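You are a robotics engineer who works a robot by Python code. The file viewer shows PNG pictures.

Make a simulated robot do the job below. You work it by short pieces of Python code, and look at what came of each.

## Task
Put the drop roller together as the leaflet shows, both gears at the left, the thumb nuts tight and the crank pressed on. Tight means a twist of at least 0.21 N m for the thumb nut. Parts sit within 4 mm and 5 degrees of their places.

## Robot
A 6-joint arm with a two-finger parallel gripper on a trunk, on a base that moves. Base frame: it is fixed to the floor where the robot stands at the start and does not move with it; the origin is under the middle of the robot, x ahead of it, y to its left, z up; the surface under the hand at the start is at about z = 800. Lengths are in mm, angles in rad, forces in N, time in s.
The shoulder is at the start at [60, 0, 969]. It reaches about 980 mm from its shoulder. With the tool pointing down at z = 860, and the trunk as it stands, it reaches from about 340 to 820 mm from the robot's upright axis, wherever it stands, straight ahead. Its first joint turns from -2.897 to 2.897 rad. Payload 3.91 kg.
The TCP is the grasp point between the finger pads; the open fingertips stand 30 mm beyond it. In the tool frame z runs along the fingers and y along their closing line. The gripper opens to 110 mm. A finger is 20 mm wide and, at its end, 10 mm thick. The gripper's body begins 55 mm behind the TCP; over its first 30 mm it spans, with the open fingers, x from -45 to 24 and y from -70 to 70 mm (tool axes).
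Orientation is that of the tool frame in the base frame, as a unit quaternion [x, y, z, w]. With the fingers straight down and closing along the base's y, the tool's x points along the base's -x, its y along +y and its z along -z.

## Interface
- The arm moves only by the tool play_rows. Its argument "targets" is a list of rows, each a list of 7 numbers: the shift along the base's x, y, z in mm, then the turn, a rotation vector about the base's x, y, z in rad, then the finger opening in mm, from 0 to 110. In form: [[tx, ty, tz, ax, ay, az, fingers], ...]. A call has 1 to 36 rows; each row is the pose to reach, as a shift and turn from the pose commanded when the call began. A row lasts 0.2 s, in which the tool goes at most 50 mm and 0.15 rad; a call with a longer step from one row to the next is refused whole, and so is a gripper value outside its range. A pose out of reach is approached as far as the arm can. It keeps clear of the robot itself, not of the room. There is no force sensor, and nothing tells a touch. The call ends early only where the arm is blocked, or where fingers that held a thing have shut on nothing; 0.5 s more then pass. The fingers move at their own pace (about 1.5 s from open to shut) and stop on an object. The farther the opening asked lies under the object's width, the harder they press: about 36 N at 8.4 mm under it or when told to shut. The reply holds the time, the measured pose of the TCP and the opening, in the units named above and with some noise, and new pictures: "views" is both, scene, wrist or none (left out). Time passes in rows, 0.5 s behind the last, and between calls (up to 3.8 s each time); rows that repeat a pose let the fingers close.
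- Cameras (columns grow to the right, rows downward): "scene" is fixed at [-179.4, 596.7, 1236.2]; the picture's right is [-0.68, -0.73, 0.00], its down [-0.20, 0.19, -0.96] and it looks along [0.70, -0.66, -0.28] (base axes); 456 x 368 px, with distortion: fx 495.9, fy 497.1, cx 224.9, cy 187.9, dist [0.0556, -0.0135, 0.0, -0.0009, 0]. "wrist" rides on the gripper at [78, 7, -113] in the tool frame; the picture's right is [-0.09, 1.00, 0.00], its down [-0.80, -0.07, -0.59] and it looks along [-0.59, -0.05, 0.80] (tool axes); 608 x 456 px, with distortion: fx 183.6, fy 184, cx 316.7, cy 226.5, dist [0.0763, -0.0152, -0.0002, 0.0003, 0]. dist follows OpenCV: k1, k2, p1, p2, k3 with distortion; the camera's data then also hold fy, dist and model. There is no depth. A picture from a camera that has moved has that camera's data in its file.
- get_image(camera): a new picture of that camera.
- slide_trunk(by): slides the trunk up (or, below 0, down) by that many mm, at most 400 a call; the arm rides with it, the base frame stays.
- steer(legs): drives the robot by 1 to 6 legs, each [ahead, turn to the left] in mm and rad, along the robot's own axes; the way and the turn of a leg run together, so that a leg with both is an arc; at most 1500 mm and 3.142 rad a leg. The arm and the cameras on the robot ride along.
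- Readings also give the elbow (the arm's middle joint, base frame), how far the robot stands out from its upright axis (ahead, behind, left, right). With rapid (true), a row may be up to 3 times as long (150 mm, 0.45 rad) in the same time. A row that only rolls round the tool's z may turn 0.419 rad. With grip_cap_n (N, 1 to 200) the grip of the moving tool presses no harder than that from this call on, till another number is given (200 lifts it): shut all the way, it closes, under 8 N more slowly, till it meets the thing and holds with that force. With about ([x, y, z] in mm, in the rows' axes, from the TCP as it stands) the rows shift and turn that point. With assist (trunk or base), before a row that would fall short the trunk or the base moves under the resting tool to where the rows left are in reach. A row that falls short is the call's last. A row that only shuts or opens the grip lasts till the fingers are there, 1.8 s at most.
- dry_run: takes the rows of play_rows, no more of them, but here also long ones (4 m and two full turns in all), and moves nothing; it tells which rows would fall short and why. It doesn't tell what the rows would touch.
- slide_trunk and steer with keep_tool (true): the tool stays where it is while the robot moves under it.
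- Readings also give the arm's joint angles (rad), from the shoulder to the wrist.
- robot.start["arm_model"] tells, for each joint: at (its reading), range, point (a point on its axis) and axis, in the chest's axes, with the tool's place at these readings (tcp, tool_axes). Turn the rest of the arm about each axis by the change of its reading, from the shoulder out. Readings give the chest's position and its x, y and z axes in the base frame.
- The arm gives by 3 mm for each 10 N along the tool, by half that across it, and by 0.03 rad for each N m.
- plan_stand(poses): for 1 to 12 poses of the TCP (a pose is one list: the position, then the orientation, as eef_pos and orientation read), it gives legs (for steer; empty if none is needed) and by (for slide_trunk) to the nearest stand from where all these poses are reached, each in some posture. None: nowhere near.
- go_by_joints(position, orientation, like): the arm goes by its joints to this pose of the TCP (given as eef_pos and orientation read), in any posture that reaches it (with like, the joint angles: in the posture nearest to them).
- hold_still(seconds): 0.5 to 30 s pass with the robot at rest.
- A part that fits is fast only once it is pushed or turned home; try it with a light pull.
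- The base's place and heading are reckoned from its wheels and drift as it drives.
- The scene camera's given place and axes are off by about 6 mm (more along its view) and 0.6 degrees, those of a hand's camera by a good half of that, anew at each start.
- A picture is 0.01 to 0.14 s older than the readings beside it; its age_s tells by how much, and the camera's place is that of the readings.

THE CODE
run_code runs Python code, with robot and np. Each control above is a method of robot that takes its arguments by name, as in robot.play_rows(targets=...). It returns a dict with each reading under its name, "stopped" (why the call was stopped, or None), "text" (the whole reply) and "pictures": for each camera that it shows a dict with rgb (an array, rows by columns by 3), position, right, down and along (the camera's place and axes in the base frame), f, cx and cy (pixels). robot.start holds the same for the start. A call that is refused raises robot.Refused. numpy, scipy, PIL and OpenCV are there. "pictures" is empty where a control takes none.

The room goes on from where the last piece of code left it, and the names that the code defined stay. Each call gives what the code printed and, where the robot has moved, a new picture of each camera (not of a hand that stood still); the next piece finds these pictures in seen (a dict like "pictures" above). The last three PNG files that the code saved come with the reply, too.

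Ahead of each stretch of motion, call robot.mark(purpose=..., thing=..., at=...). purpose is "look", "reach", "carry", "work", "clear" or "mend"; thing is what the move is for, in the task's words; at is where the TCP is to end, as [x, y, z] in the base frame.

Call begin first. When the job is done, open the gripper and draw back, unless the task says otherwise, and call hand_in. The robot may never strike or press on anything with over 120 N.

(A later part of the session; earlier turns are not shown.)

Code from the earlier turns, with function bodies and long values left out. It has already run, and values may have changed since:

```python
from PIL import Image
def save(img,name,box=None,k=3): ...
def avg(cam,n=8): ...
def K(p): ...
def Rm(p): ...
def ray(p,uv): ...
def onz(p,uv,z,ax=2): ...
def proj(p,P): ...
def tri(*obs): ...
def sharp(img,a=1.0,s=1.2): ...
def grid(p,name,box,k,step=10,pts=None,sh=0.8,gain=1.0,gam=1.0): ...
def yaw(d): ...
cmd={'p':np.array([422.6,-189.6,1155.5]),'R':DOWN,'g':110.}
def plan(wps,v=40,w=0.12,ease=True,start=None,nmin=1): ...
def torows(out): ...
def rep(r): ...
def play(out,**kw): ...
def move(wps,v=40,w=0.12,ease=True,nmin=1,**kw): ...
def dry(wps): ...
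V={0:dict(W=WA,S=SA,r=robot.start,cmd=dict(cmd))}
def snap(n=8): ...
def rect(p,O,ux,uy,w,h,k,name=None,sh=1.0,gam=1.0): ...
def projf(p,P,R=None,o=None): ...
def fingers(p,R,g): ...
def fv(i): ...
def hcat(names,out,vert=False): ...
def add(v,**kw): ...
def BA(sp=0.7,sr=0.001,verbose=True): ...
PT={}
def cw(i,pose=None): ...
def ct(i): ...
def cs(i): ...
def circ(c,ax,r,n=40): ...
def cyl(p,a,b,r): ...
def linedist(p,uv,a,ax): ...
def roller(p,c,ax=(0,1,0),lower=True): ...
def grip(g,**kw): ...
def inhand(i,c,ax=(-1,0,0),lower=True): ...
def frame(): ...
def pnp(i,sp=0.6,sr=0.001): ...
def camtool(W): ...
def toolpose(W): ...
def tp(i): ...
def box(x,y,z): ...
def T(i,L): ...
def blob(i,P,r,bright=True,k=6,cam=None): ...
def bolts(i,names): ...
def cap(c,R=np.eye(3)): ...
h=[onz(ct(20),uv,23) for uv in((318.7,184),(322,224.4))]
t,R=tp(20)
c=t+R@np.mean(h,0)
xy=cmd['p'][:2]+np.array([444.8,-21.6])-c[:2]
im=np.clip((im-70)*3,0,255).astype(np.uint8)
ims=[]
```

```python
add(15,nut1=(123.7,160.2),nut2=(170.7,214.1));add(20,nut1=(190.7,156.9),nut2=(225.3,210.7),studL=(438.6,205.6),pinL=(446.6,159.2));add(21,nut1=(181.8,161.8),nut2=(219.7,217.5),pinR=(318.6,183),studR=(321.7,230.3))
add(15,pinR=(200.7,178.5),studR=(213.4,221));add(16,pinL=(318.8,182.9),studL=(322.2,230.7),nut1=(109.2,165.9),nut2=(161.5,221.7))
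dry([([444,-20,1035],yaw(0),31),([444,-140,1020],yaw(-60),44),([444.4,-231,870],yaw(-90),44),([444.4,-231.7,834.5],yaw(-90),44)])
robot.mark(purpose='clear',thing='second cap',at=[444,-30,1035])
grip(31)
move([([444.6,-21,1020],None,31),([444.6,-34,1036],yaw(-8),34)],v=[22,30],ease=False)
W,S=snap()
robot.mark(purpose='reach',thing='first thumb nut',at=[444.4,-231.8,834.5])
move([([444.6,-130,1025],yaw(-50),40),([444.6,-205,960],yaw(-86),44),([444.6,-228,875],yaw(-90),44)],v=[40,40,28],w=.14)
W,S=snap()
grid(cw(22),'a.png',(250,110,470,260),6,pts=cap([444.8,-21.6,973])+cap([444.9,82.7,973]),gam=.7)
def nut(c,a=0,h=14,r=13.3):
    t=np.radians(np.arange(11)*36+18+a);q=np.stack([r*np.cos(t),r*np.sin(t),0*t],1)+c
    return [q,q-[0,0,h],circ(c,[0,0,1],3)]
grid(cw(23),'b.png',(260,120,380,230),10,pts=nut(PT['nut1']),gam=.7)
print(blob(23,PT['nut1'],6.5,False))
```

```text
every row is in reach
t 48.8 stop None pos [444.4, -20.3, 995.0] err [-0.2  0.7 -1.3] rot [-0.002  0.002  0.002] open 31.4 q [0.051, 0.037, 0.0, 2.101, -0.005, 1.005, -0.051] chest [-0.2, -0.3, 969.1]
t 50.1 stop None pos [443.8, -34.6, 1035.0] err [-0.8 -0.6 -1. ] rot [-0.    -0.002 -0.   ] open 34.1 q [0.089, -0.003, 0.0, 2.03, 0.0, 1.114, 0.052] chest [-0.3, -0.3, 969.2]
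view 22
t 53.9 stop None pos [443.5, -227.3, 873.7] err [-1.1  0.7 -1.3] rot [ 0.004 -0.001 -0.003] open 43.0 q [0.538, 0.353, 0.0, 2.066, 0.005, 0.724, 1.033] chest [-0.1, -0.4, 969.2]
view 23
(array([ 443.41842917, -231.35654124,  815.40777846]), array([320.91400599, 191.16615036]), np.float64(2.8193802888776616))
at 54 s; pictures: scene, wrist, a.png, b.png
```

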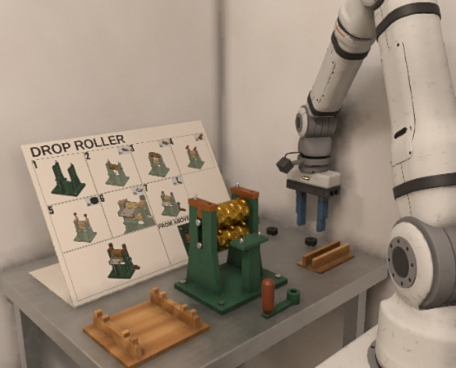

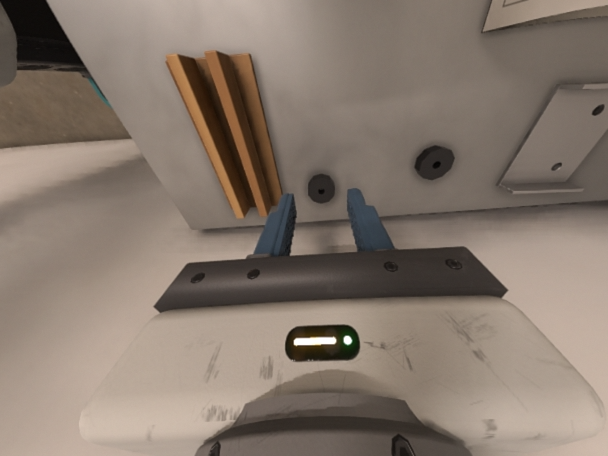

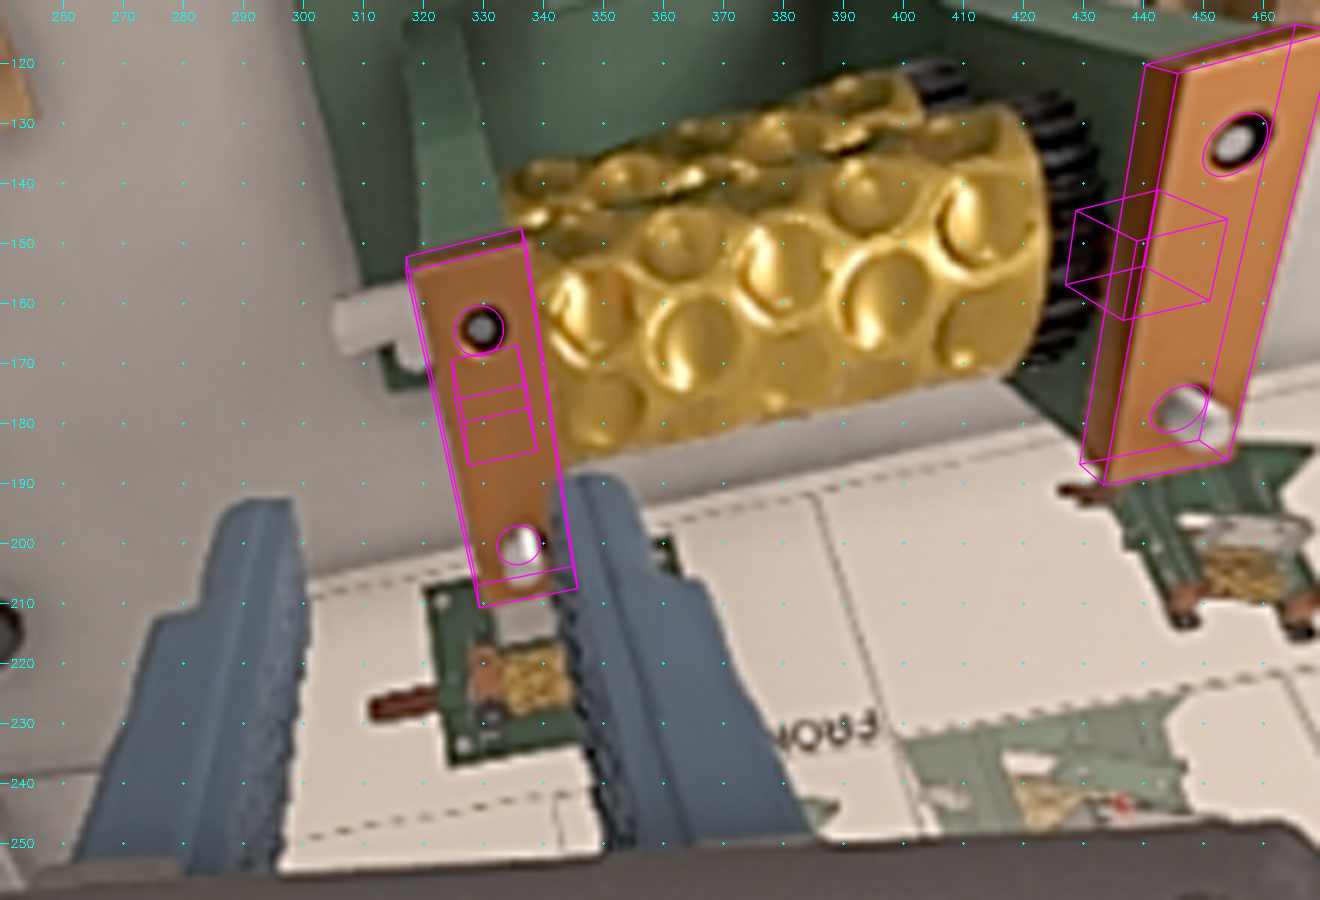

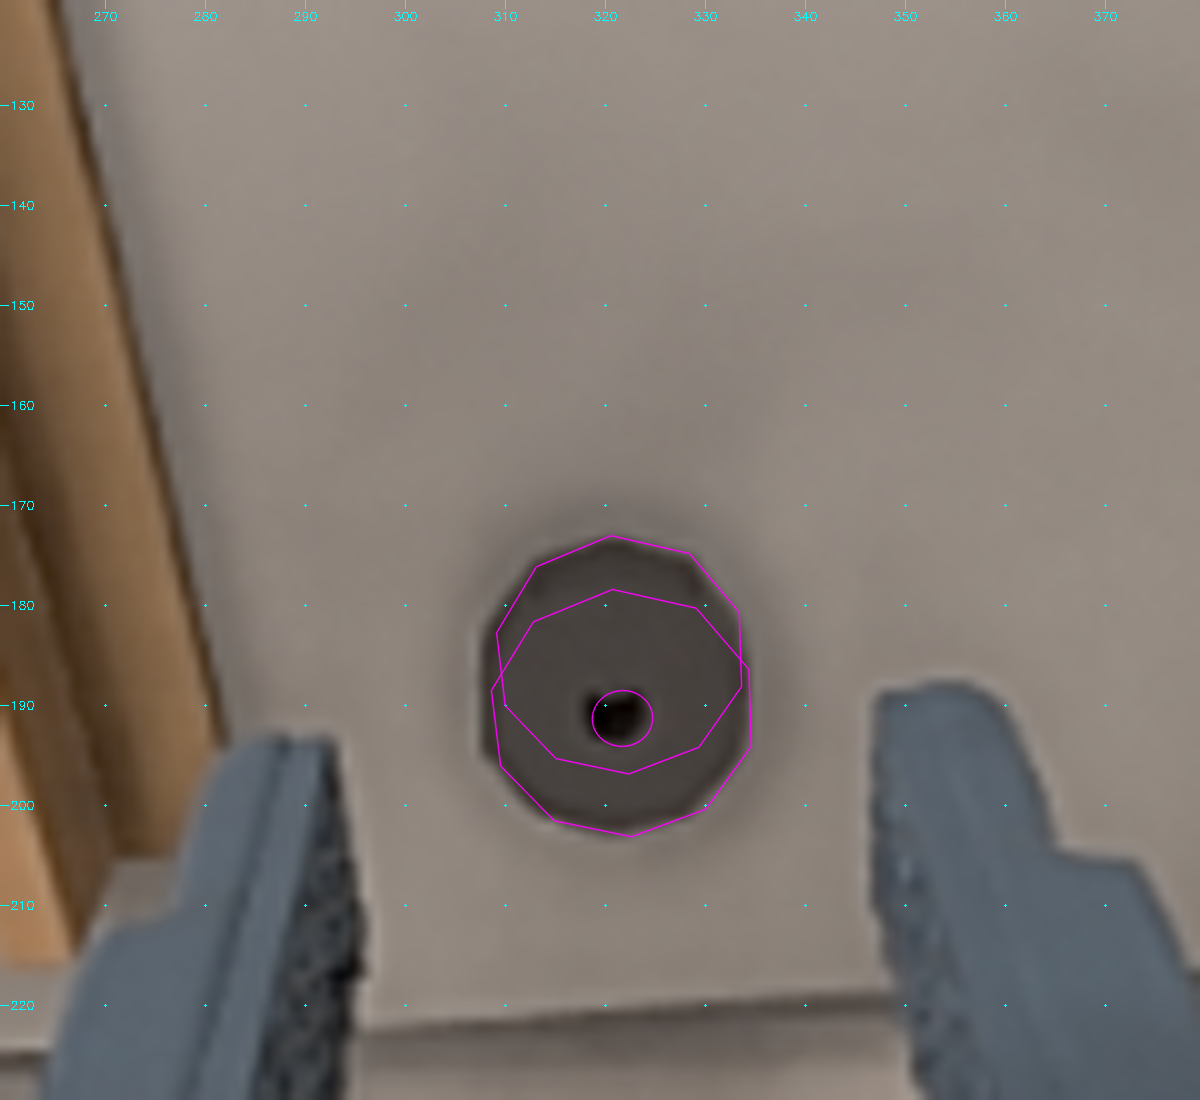

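```python
t,R=tp(23);P=blob(23,PT['nut1'],6.5,False)[0];d=P[:2]-t[:2];print(t,d)
add(23,nut1=blob(23,PT['nut1'],6.5,False)[1],nut2=blob(23,PT['nut2'],6.5,False)[1])
xy=cmd['p'][:2]+d
move([([*xy,850],None,40),([*xy,835.8],None,40)],v=[18,9])
grip(0)
W,S=snap()
grid(ct(24),'a.png',(260,140,380,250),10,pts=[circ([0,0,19.1],[0,0,1],3),circ([0,0,19.1],[0,0,1],13.3),circ([0,0,33],[0,0,1],13.3)],gam=.7)
grid(cw(23),'b.png',(480,70,608,210),9,gam=.8)
print(tp(24))
```

```text
[ 442.99977356 -227.23502774  873.32955838] [ 0.41865561 -4.1215135 ]
t 55.0 stop None pos [444.3, -232.8, 834.7] err [-0.7 -0.7 -1.1] rot [ 0.004 -0.001 -0.003] open 40.4 q [0.546, 0.431, 0.0, 2.082, 0.005, 0.63, 1.023] chest [-0.2, -0.4, 969.2]
t 55.8 stop None pos [444.4, -232.7, 834.6] err [-0.6 -0.6 -1.2] rot [ 0.004 -0.001 -0.003] open 26.6 q [0.546, 0.431, 0.0, 2.082, 0.005, 0.63, 1.023] chest [-0.2, -0.3, 969.1]
view 24
(array([ 444.18184339, -233.01715153,  833.56505442]), array([[ 0.0027412 ,  0.99999567, -0.00107169],
       [ 0.99998461, -0.002736  ,  0.00482725],
       [ 0.0048243 , -0.0010849 , -0.99998777]]))
at 56 s; pictures: scene, wrist, a.png, b.png
```

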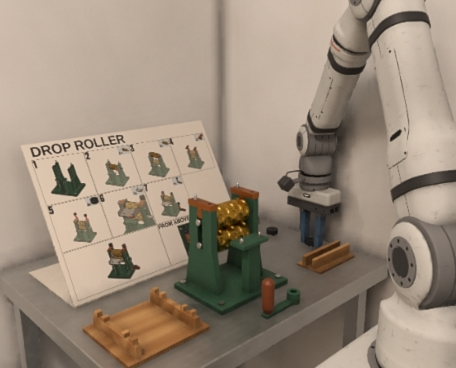

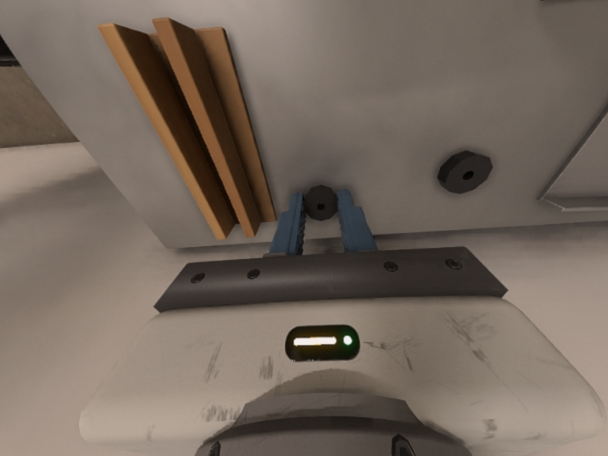

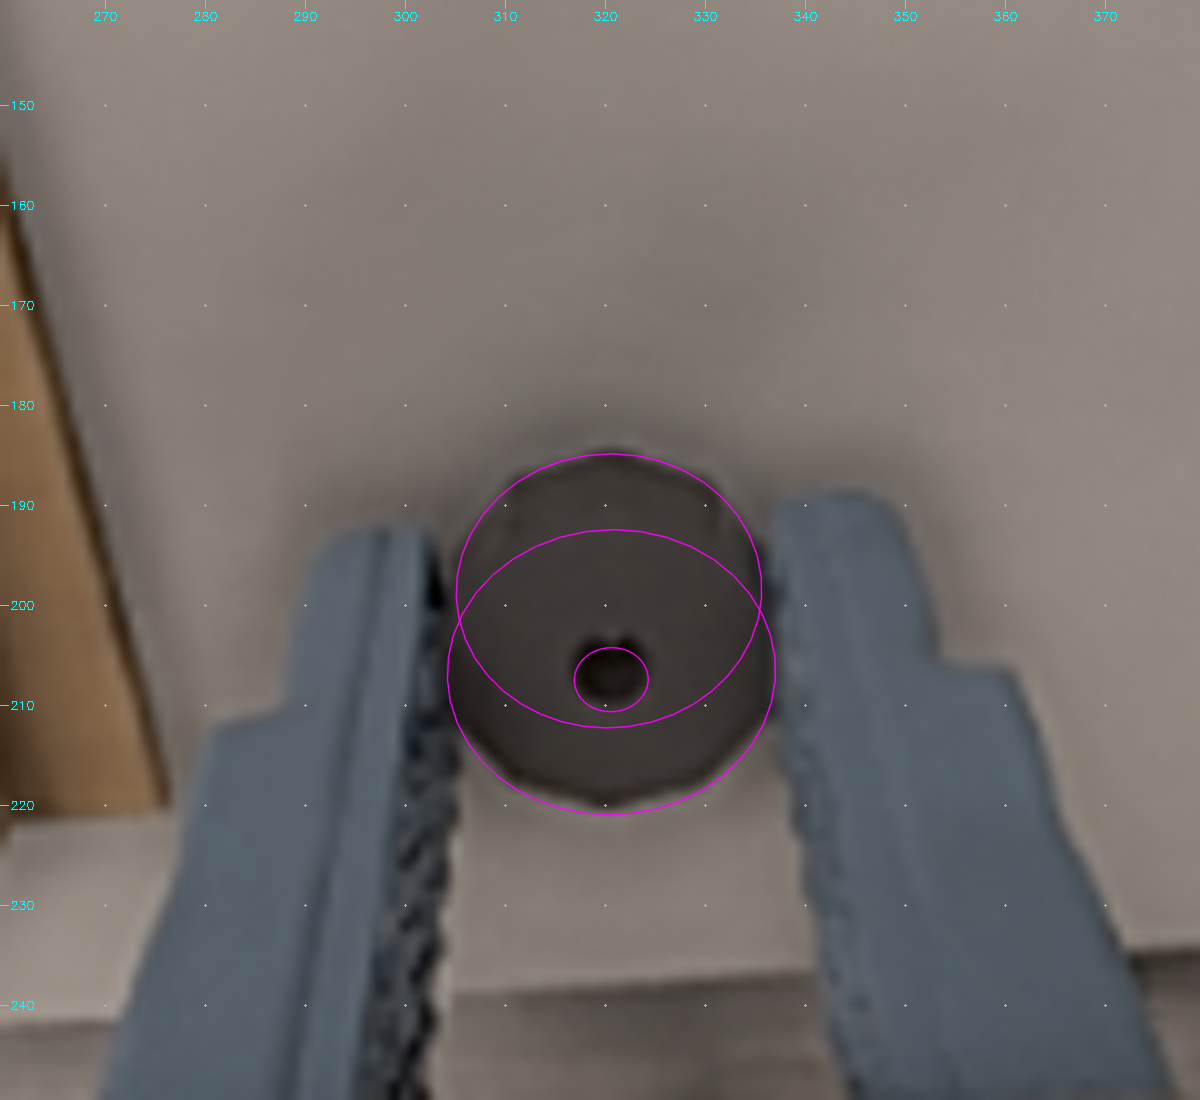

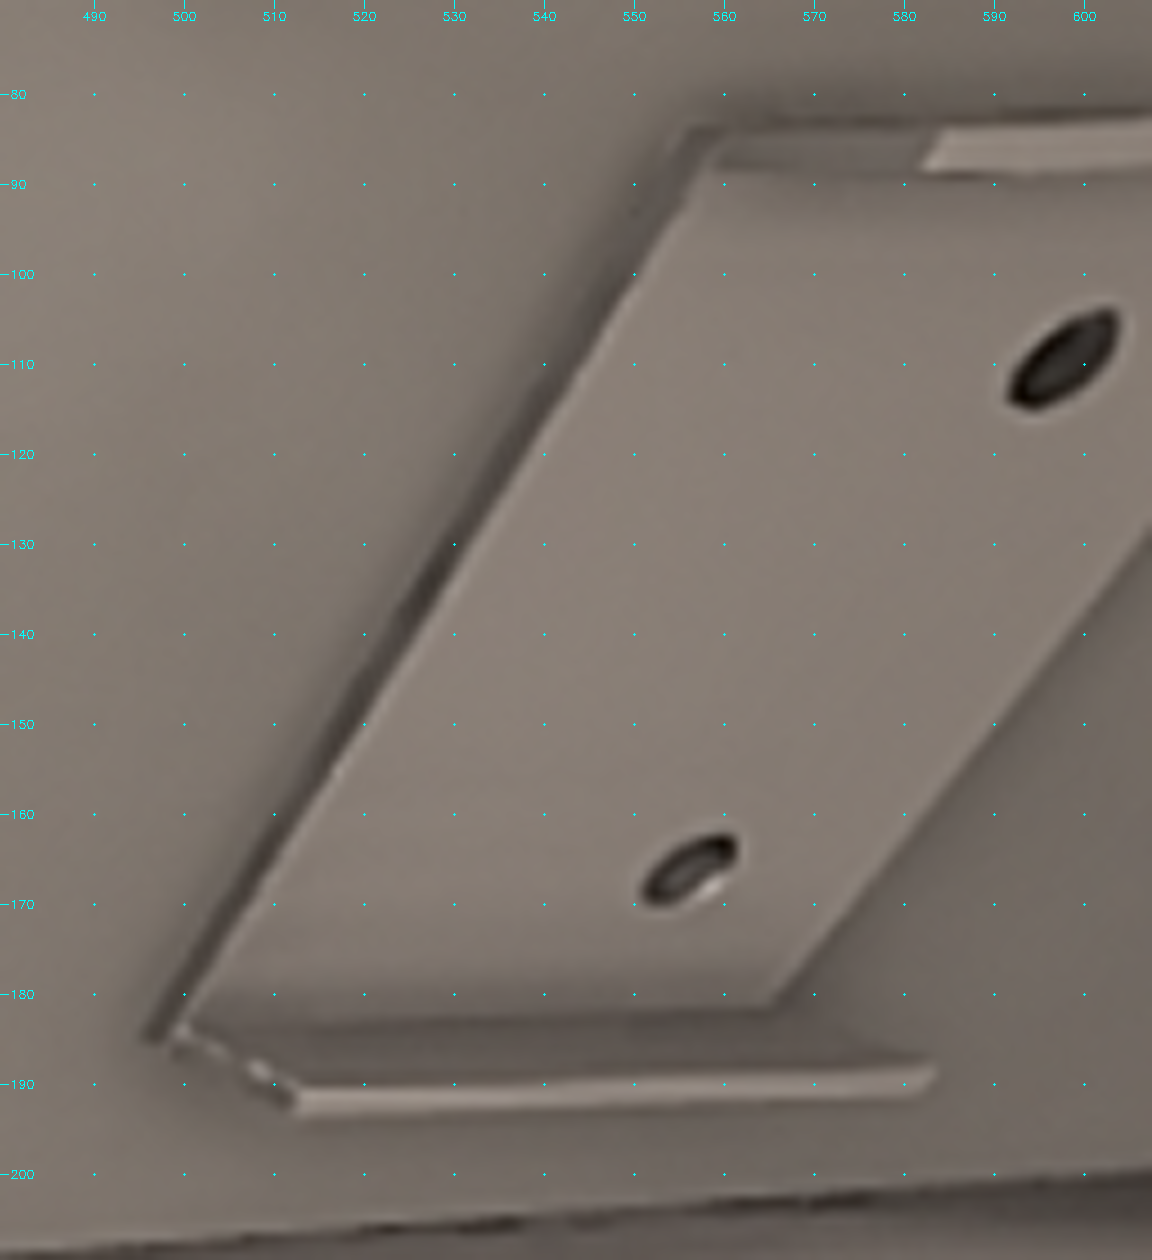

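```python
add(23,trL=(597.6,109.4),trR=(556.2,166.4));add(24,nut2=blob(24,PT['nut2'],6.5,False)[1],nut1=(320.6,206.4,.8))
robot.mark(purpose='carry',thing='first thumb nut',at=[463.9,82.9,1012])
move([([445,-228,875],None,None),([450,-150,1010],yaw(-50),None),([458,-20,1052],yaw(20),None),([463.9,78,1045],yaw(82),None),([464.3,84,1022],yaw(90),None)],v=[22,40,40,30,14],w=.145)
W,S=snap()
grid(cw(25),'a.png',(220,0,440,240),6,pts=[PT[k][None] for k in('pinL','pinR','studR','studL','tpL','tpR','boltFL')],gam=.7)
grid(cs(25),'b.png',(160,150,240,230),12,pts=[PT[k][None] for k in('studL',)]+T(25,[circ([1,0,18.5],[0,0,1],13.3),circ([1,0,32.5],[0,0,1],13.3)]),gam=.7)
```

```text
t 62.6 stop None pos [463.3, 85.2, 1021.4] err [-1.   1.2 -0.6] rot [0.004 0.004 0.   ] open 26.6 q [-0.206, 0.075, 0.0, 1.981, 0.003, 1.087, -1.367] chest [-0.1, -0.2, 969.2]
view 25
at 63 s; pictures: scene, wrist, a.png, b.png
```

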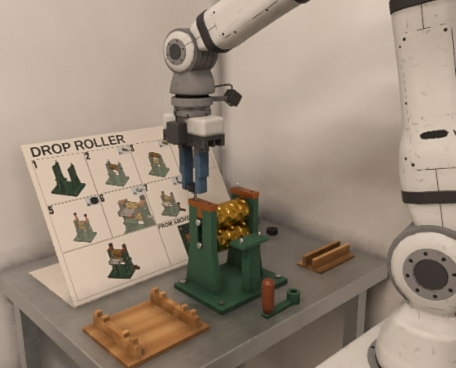

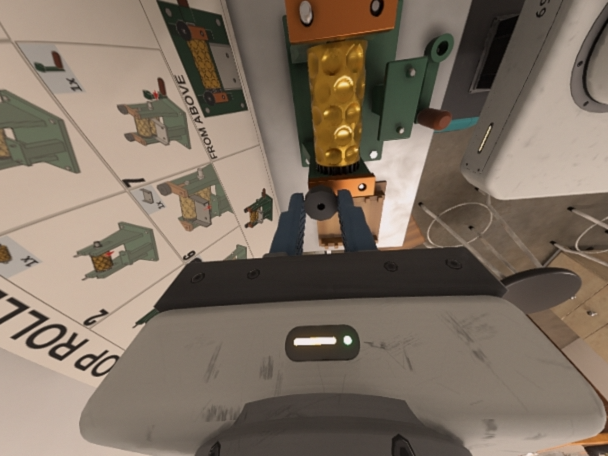

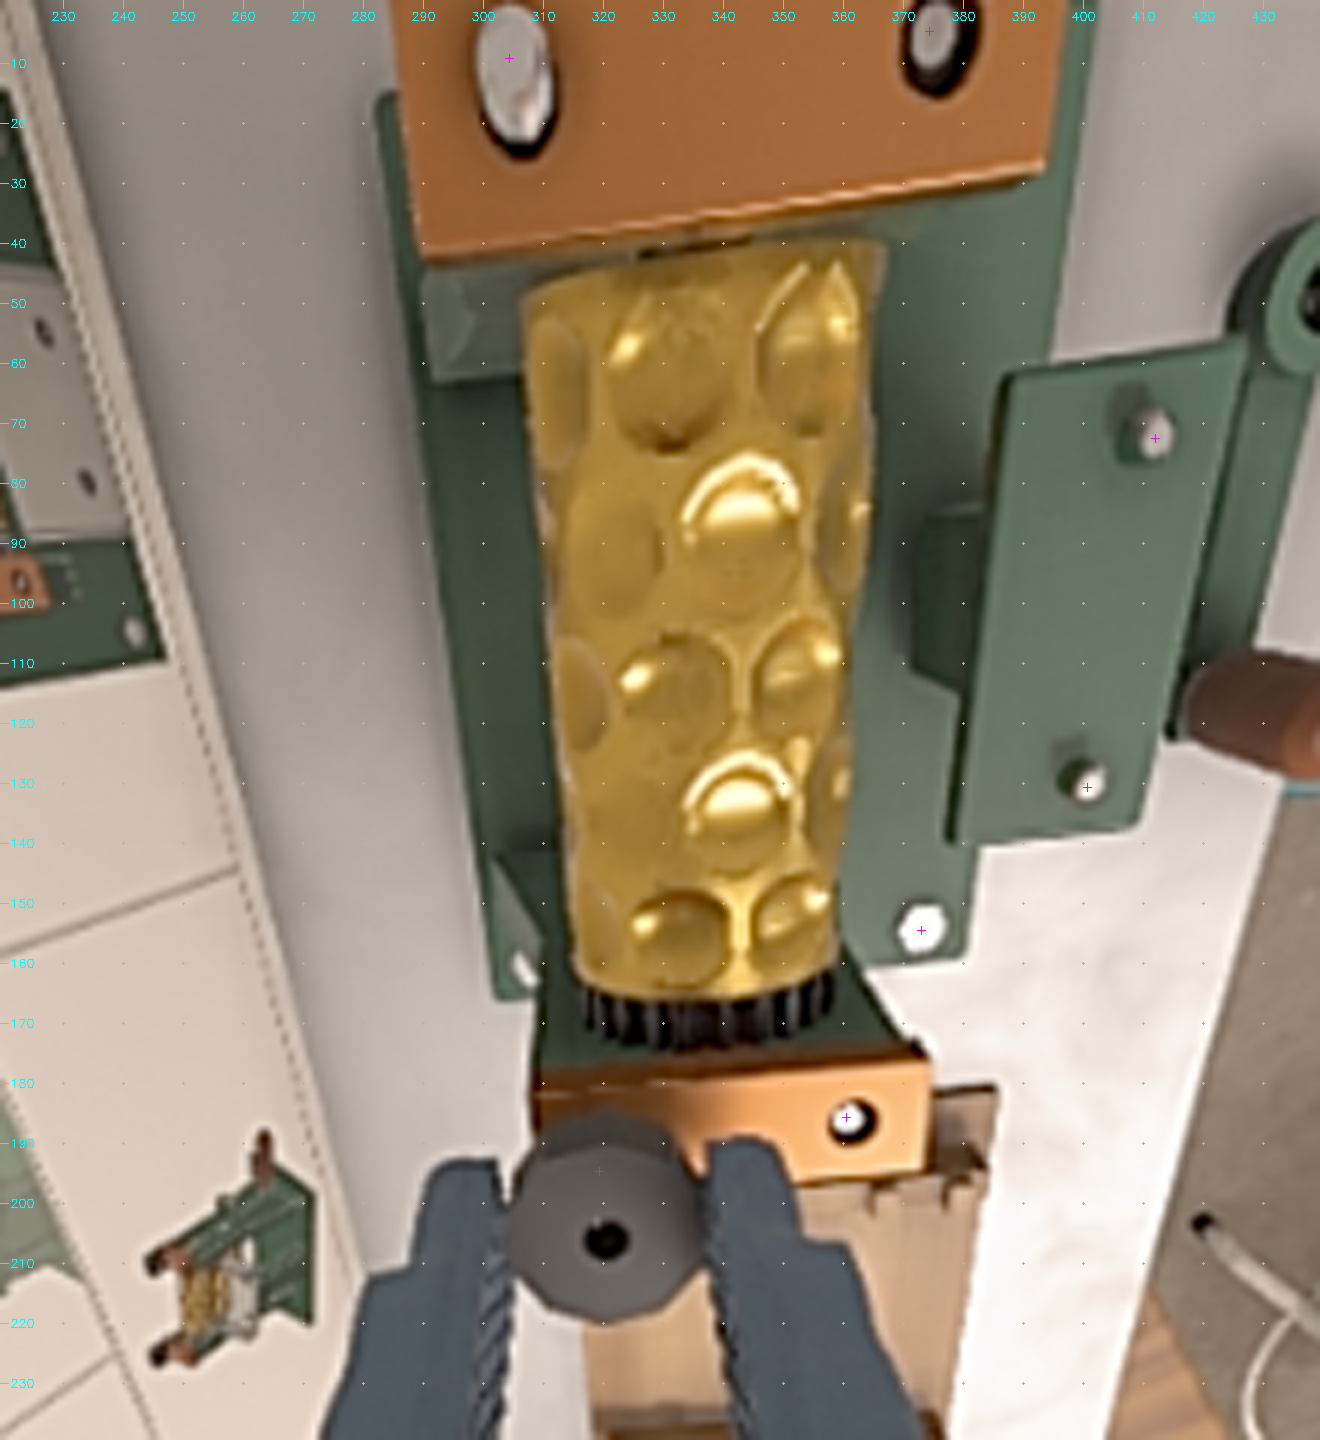

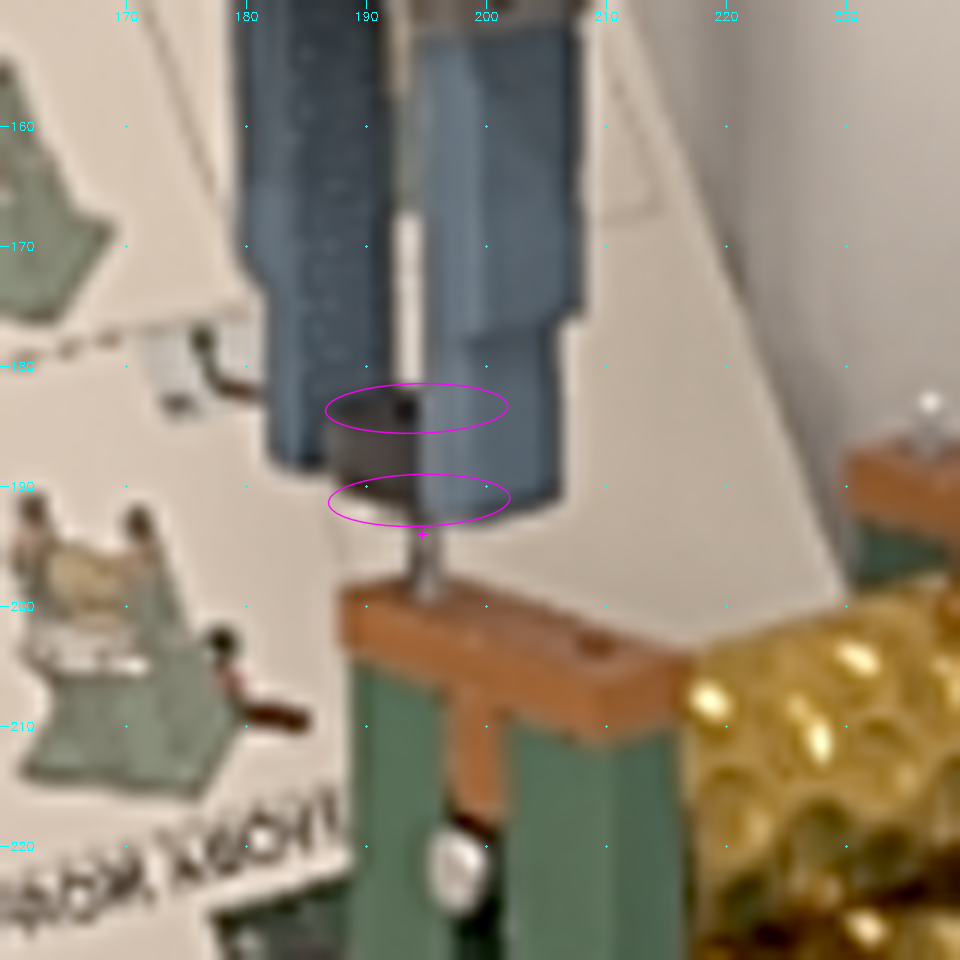

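```python
add(25,studR=(304.3,8.3,.6),pinR=(374.2,5.3,.6),tpR=(412.1,71.9),tpL=(401,129.9),boltFL=(373.2,154.1),pinL=(360.8,185.9))
import io,contextlib
def BAq():
    f=io.StringIO()
    with contextlib.redirect_stdout(f): BA(sp=.5,verbose=False)
    L=f.getvalue().split('\n');print('\n'.join(L[:3]+[l for l in L if 'rms' in l and '[]' not in l]))
BAq()
for k in('pinR','studR','pinL','studL','nut1','nut2','trL','trR','tpL','tpR'): print(k,PT[k].round(1))
print(tp(24)[0],tp(25)[0])
zt=tp(24)[0][2]-PT['nut1'][2];n=onz(ct(25),(320.5,206.1),zt);print(n)
t,R=tp(25);print('nut bottom',t+R@(n+[0,0,12]))
def nutT(c,a=18,h=12,r=13.6):
    t=np.radians(np.arange(11)*36+18+a);q=np.stack([r*np.cos(t),r*np.sin(t),0*t],1)+c
    return [q,q+[0,0,h],circ(c,[0,0,1],3)]
grid(ct(25),'a.png',(290,170,350,230),16,pts=nutT(n),gam=.6)
```

```text
cost 87.83194367442074 651 279
x [-2.2383 -3.7696  3.0692  0.001  -0.0003  0.0024 -9.5319 13.7074  5.5154  0.0071  0.0065 -0.0067  1.1421 -0.4735 -0.3159] 
sd [0.2208 0.19   1.0013 0.0009 0.0009 0.0009 1.9975 1.2871 2.1559 0.0021 0.002  0.0014 0.1804 0.1713 0.9608]
8 rms 0.9 [('pinR', [-1.7, -2.5])]
pinR [425.8 -21.3 971.9]
studR [463.8 -21.3 983. ]
pinL [425.9  82.9 972.4]
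studL [463.8  82.9 983. ]
nut1 [ 444.2 -231.5  815.5]
nut2 [ 547.  -216.   815.9]
trL [ 661.6 -190.1  804. ]
trR [ 660.9 -234.8  802.9]
tpL [377.   52.7 916.3]
tpR [377.    8.7 916.9]
[ 444.20982984 -233.01683403  833.63052384] [ 463.41818184   84.95316045 1021.05279974]
[ 1.79901628  0.0347823  18.15813223]
nut bottom [463.29302882  83.2120097  990.89151098]
at 63 s; pictures: a.png
```

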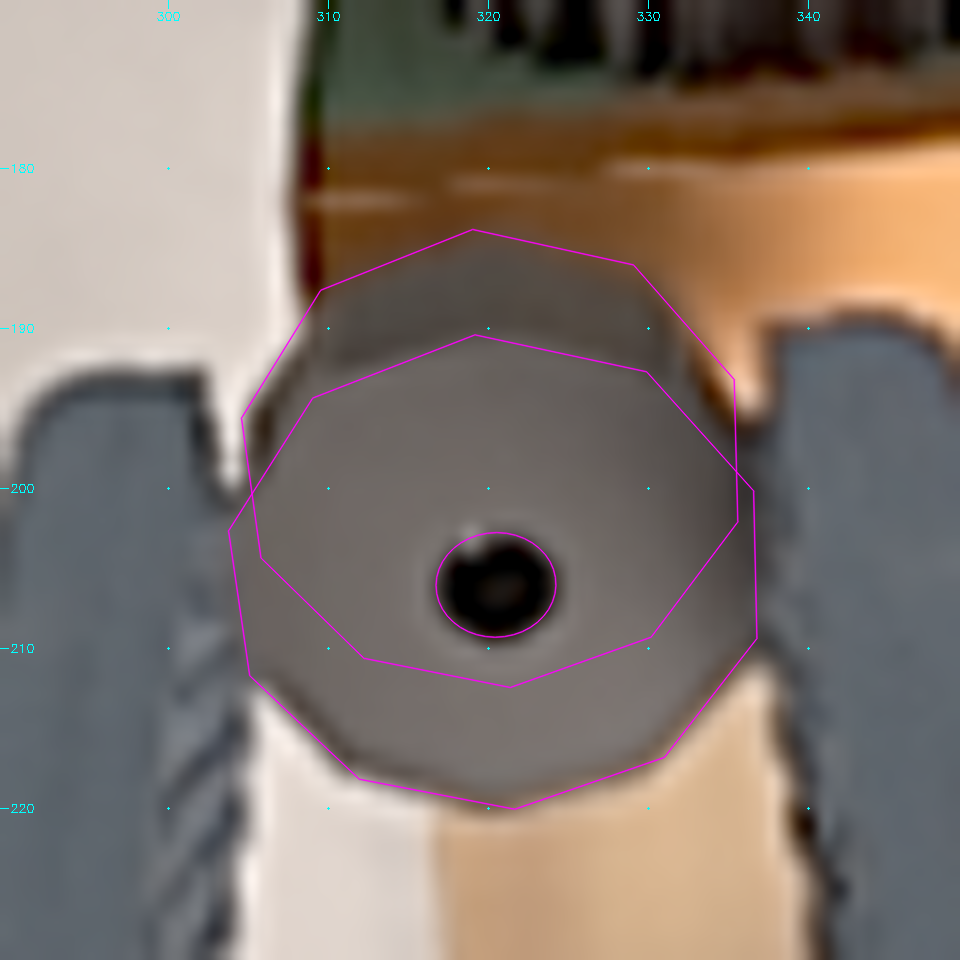

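```python
NUT=n.copy()
def auto(i,names=('boltFL','boltFR','boltBL','boltBR','pinL','pinR','tpL','tpR'),show=False):
    p=cw(i);got=[]
    for b in names:
        if (PT[b]-p['position'])@p['along']<20: continue
        uv=projf(p,PT[b])[0]
        if not(10<uv[0]<598 and 12<uv[1]<245): continue
        big=b.startswith('bolt')
        try: P,uv,r=blob(i,PT[b],8.5 if big else 3.7)
        except Exception: continue
        ok=np.linalg.norm(P-PT[b])<2.2 and(5.2<r<6 if big else 1.5<r<2.7)
        if ok: add(i,**{b:(*uv,.3 if big else .45)});got.append(b)
        if show: print(b,(P-PT[b]).round(2),round(r,1),ok)
    print(got,end=' ')
    return pnp(i) if got else tp(i)
def hole(i):
    P,uv,r=blob(i,NUT,6.5,False,cam=ct(i));return uv.round(2)
xy=cmd['p'][:2]+[.4,-.4]
move([([*xy,1016],None,None),([*xy,1010],None,None)],v=3)
W,S=snap();t,R=auto(26,show=True);print('nut bottom',t+R@(NUT+[0,0,12]),hole(25),hole(26))
grid(ct(26),'a.png',(280,160,390,240),12,pts=nutT(n),gam=.6)
grid(cs(26),'b.png',(160,150,240,230),12,gam=.7)
```

```text
t 63.8 stop None pos [464.1, 84.9, 1013.1] err [-0.6  1.3  3.1] rot [ 0.003  0.003 -0.003] open 26.6 q [-0.202, 0.086, 0.0, 1.993, 0.005, 1.065, -1.37] chest [-0.3, 0.9, 969.8]
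view 26
boltFL [0.85 0.71 0.  ] 5.6 True
boltBL [3.99 1.84 0.  ] 2.9 False
boltBR [1.68 3.98 0.  ] 6.9 False
pinL [ 1.26 -0.26  0.  ] 2.4 True
tpL [0.53 1.08 0.  ] 2.0 True
tpR [0.58 1.05 0.  ] 1.9 True
['boltFL', 'pinL', 'tpL', 'tpR'] pnp 26 [ 463.94   83.96 1013.03] d [-0.6167 -0.7047  0.4773 -0.0004  0.      0.0004] cost 4.9 vs cmd [-0.76  0.36  3.03]
nut bottom [463.83743219  82.26667942 982.86177227] [320.64 206.37] [320.63 206.36]
at 64 s; pictures: scene, wrist, a.png, b.png
```

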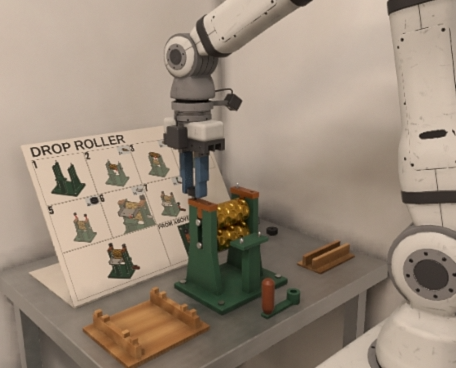

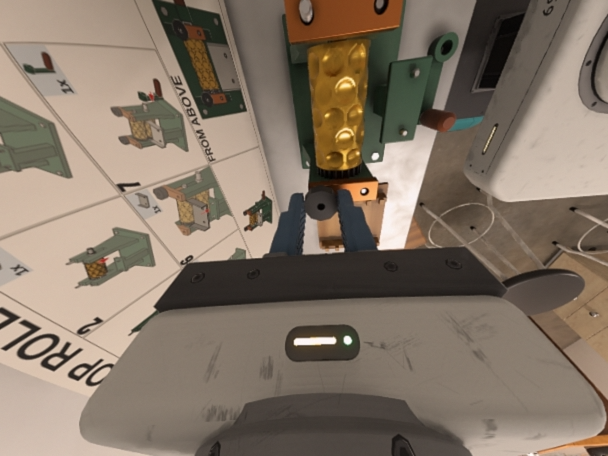

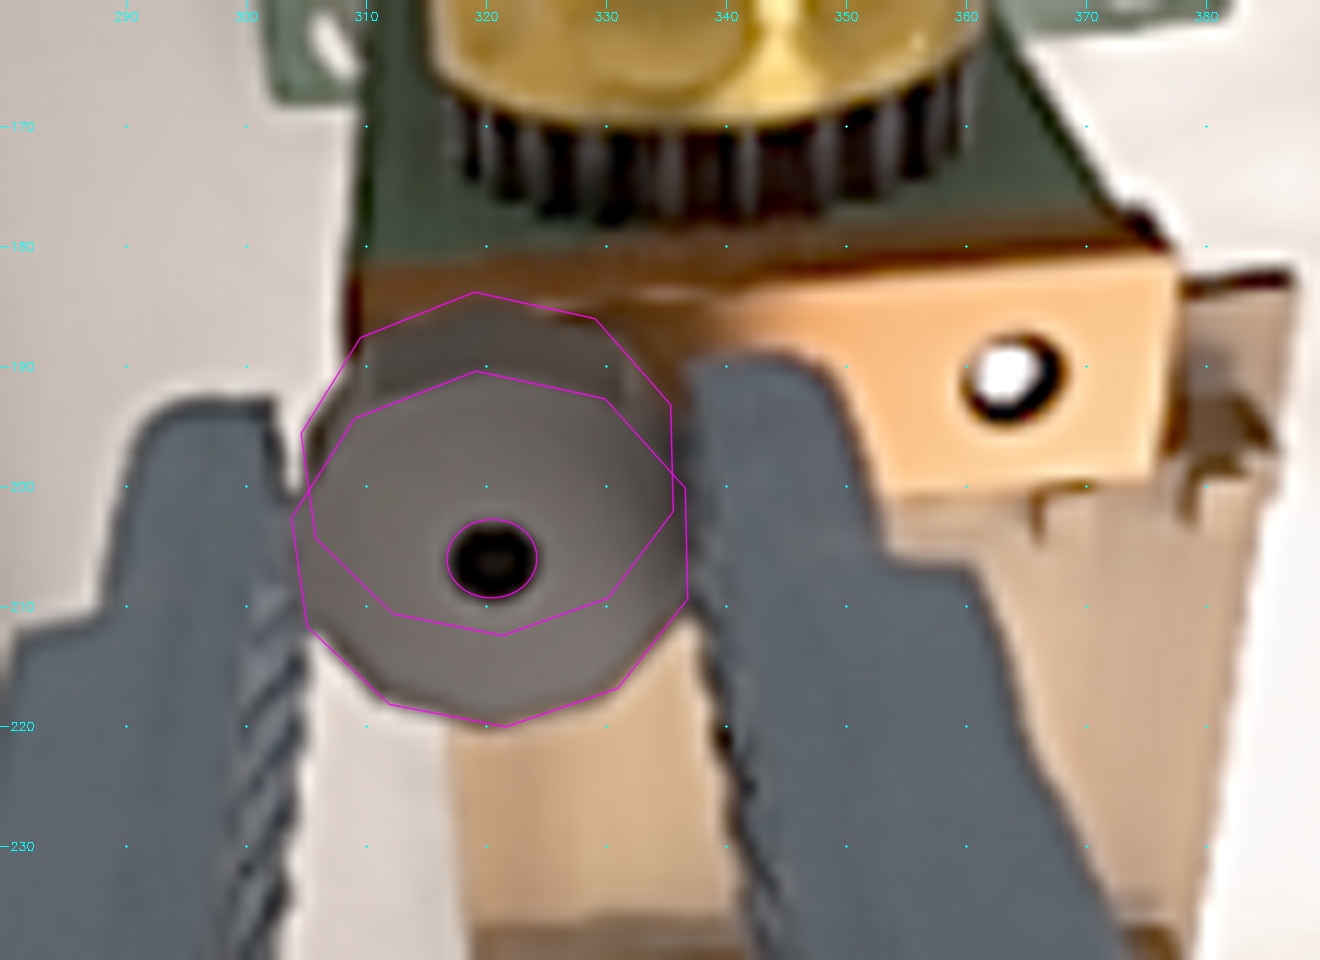

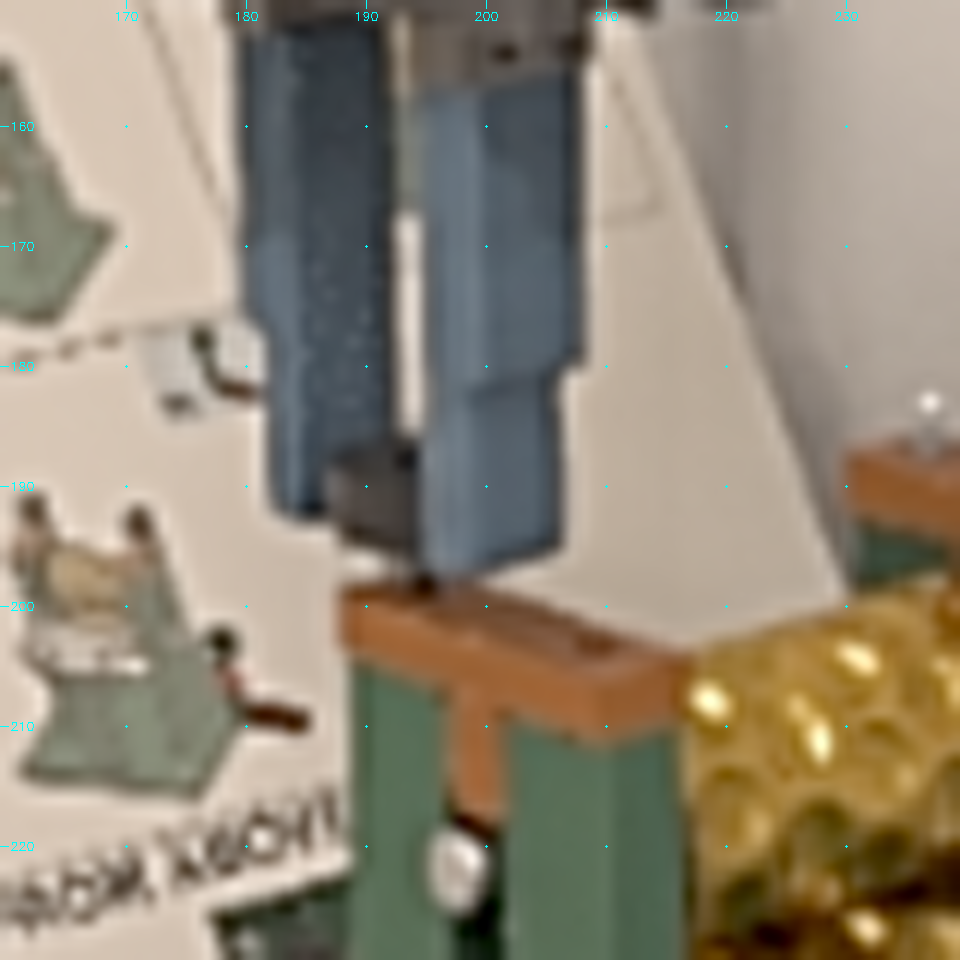

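```python
cur={'yaw':90.}
def turnrows(axis,z0,z1,a0,a1,off,g,step=20):
    n=max(int(np.ceil(abs(a1-a0)/step)),1);out=[]
    for k in range(1,n+1):
        R=yaw(a0+(a1-a0)*k/n);o=R.apply([off[0],off[1],0]);out.append((np.array([axis[0]-o[0],axis[1]-o[1],z0+(z1-z0)*k/n]),R,g))
    return out
def turn(axis,a1,z1,off,step=20,**kw):
    r=play(turnrows(axis,cmd['p'][2],z1,cur['yaw'],a1,off,cmd['g'],step),**kw);cur['yaw']=a1;return r
AX=np.array([464.4,82.3])
robot.mark(purpose='work',thing='first thumb nut',at=[464,83,1004])
try:
    turn(AX,0,1009.5,NUT,step=15)
except robot.Refused as e:
    print(e);turn(AX,0,1009.5,NUT,step=8.4)
W,S=snap();i=max(V);t,R=auto(i);print('nut bottom',t+R@(NUT+[0,0,12]),hole(i))
grid(ct(i),'a.png',(280,140,390,240),10,pts=nutT(n),gam=.6)
grid(cs(i),'b.png',(160,150,240,230),12,gam=.7)
```

```text
t 65.4 stop None pos [465.3, 83.0, 1011.9] err [-0.9  0.7  2.4] rot [ 0.    -0.008  0.   ] open 26.5 q [-0.202, 0.084, 0.0, 1.995, -0.002, 1.056, 0.201] chest [0.0, 0.7, 969.6]
view 27
['boltFL', 'boltFR', 'pinL', 'tpL', 'tpR'] pnp 27 [ 465.05   82.49 1012.62] d [ 0.3692 -0.011   0.1021  0.0003 -0.0001  0.0002] cost 2.9 vs cmd [-1.15  0.22  3.12]
nut bottom [463.45984727  82.51611028 982.44938909] [320.77 206.74]
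at 65 s; pictures: scene, wrist, a.png, b.png
```

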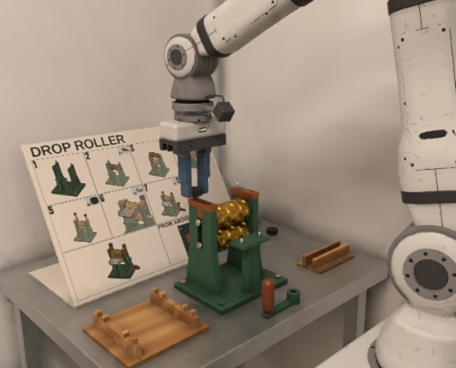

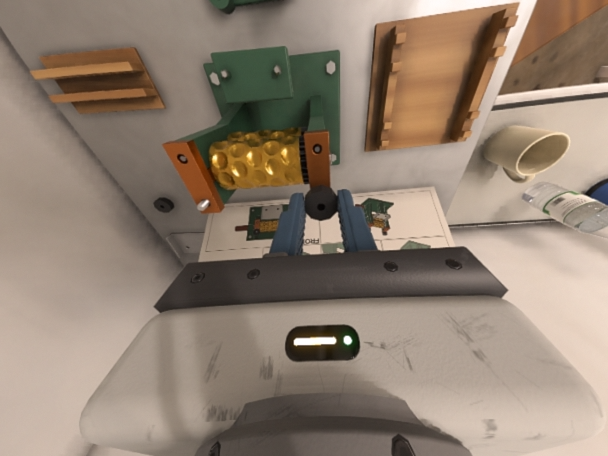

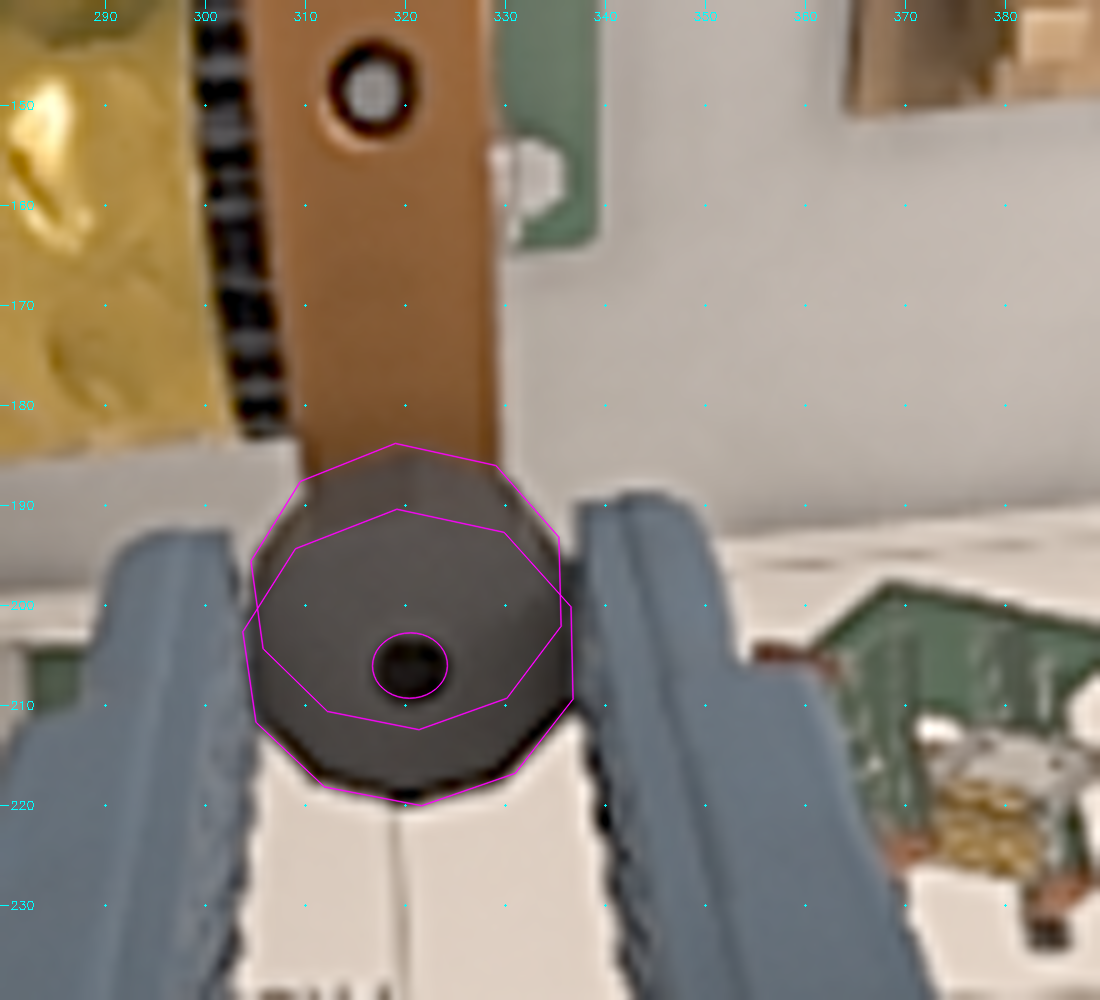

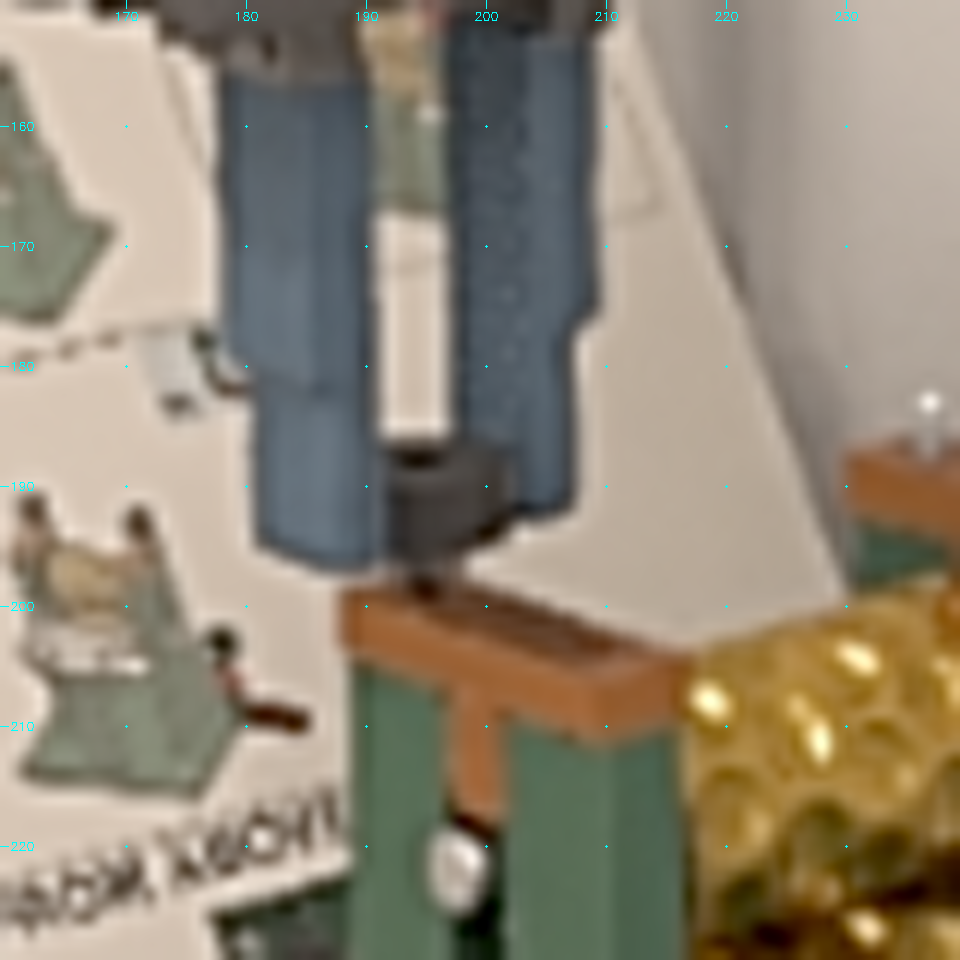

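```python
AX=np.array([464.7,82.7])
turn(AX,-155,1009,NUT,step=17)
W,S=snap();i=max(V);t,R=auto(i);print('nut bottom',t+R@(NUT+[0,0,12]),hole(i))
grid(ct(i),'a.png',(260,140,390,240),10,pts=nutT(n),gam=.6)
grid(cs(i),'b.png',(160,150,240,230),12,gam=.7)
```

```text
t 67.8 stop None pos [463.7, 81.7, 1012.0] err [ 0.6 -0.3  3. ] rot [-0.002 -0.     0.005] open 26.5 q [-0.202, 0.08, 0.0, 2.0, -0.002, 1.059, 2.902] chest [-0.2, 0.7, 969.6]
view 28
['boltBL', 'tpL'] pnp 28 [ 462.55   81.9  1011.94] d [ 0.0896 -0.4024  0.393  -0.     -0.      0.0002] cost 2.6 vs cmd [-0.5  -0.07  2.94]
nut bottom [464.25377382  82.60385547 981.78100797] [320.58 206.58]
at 68 s; pictures: scene, wrist, a.png, b.png
```

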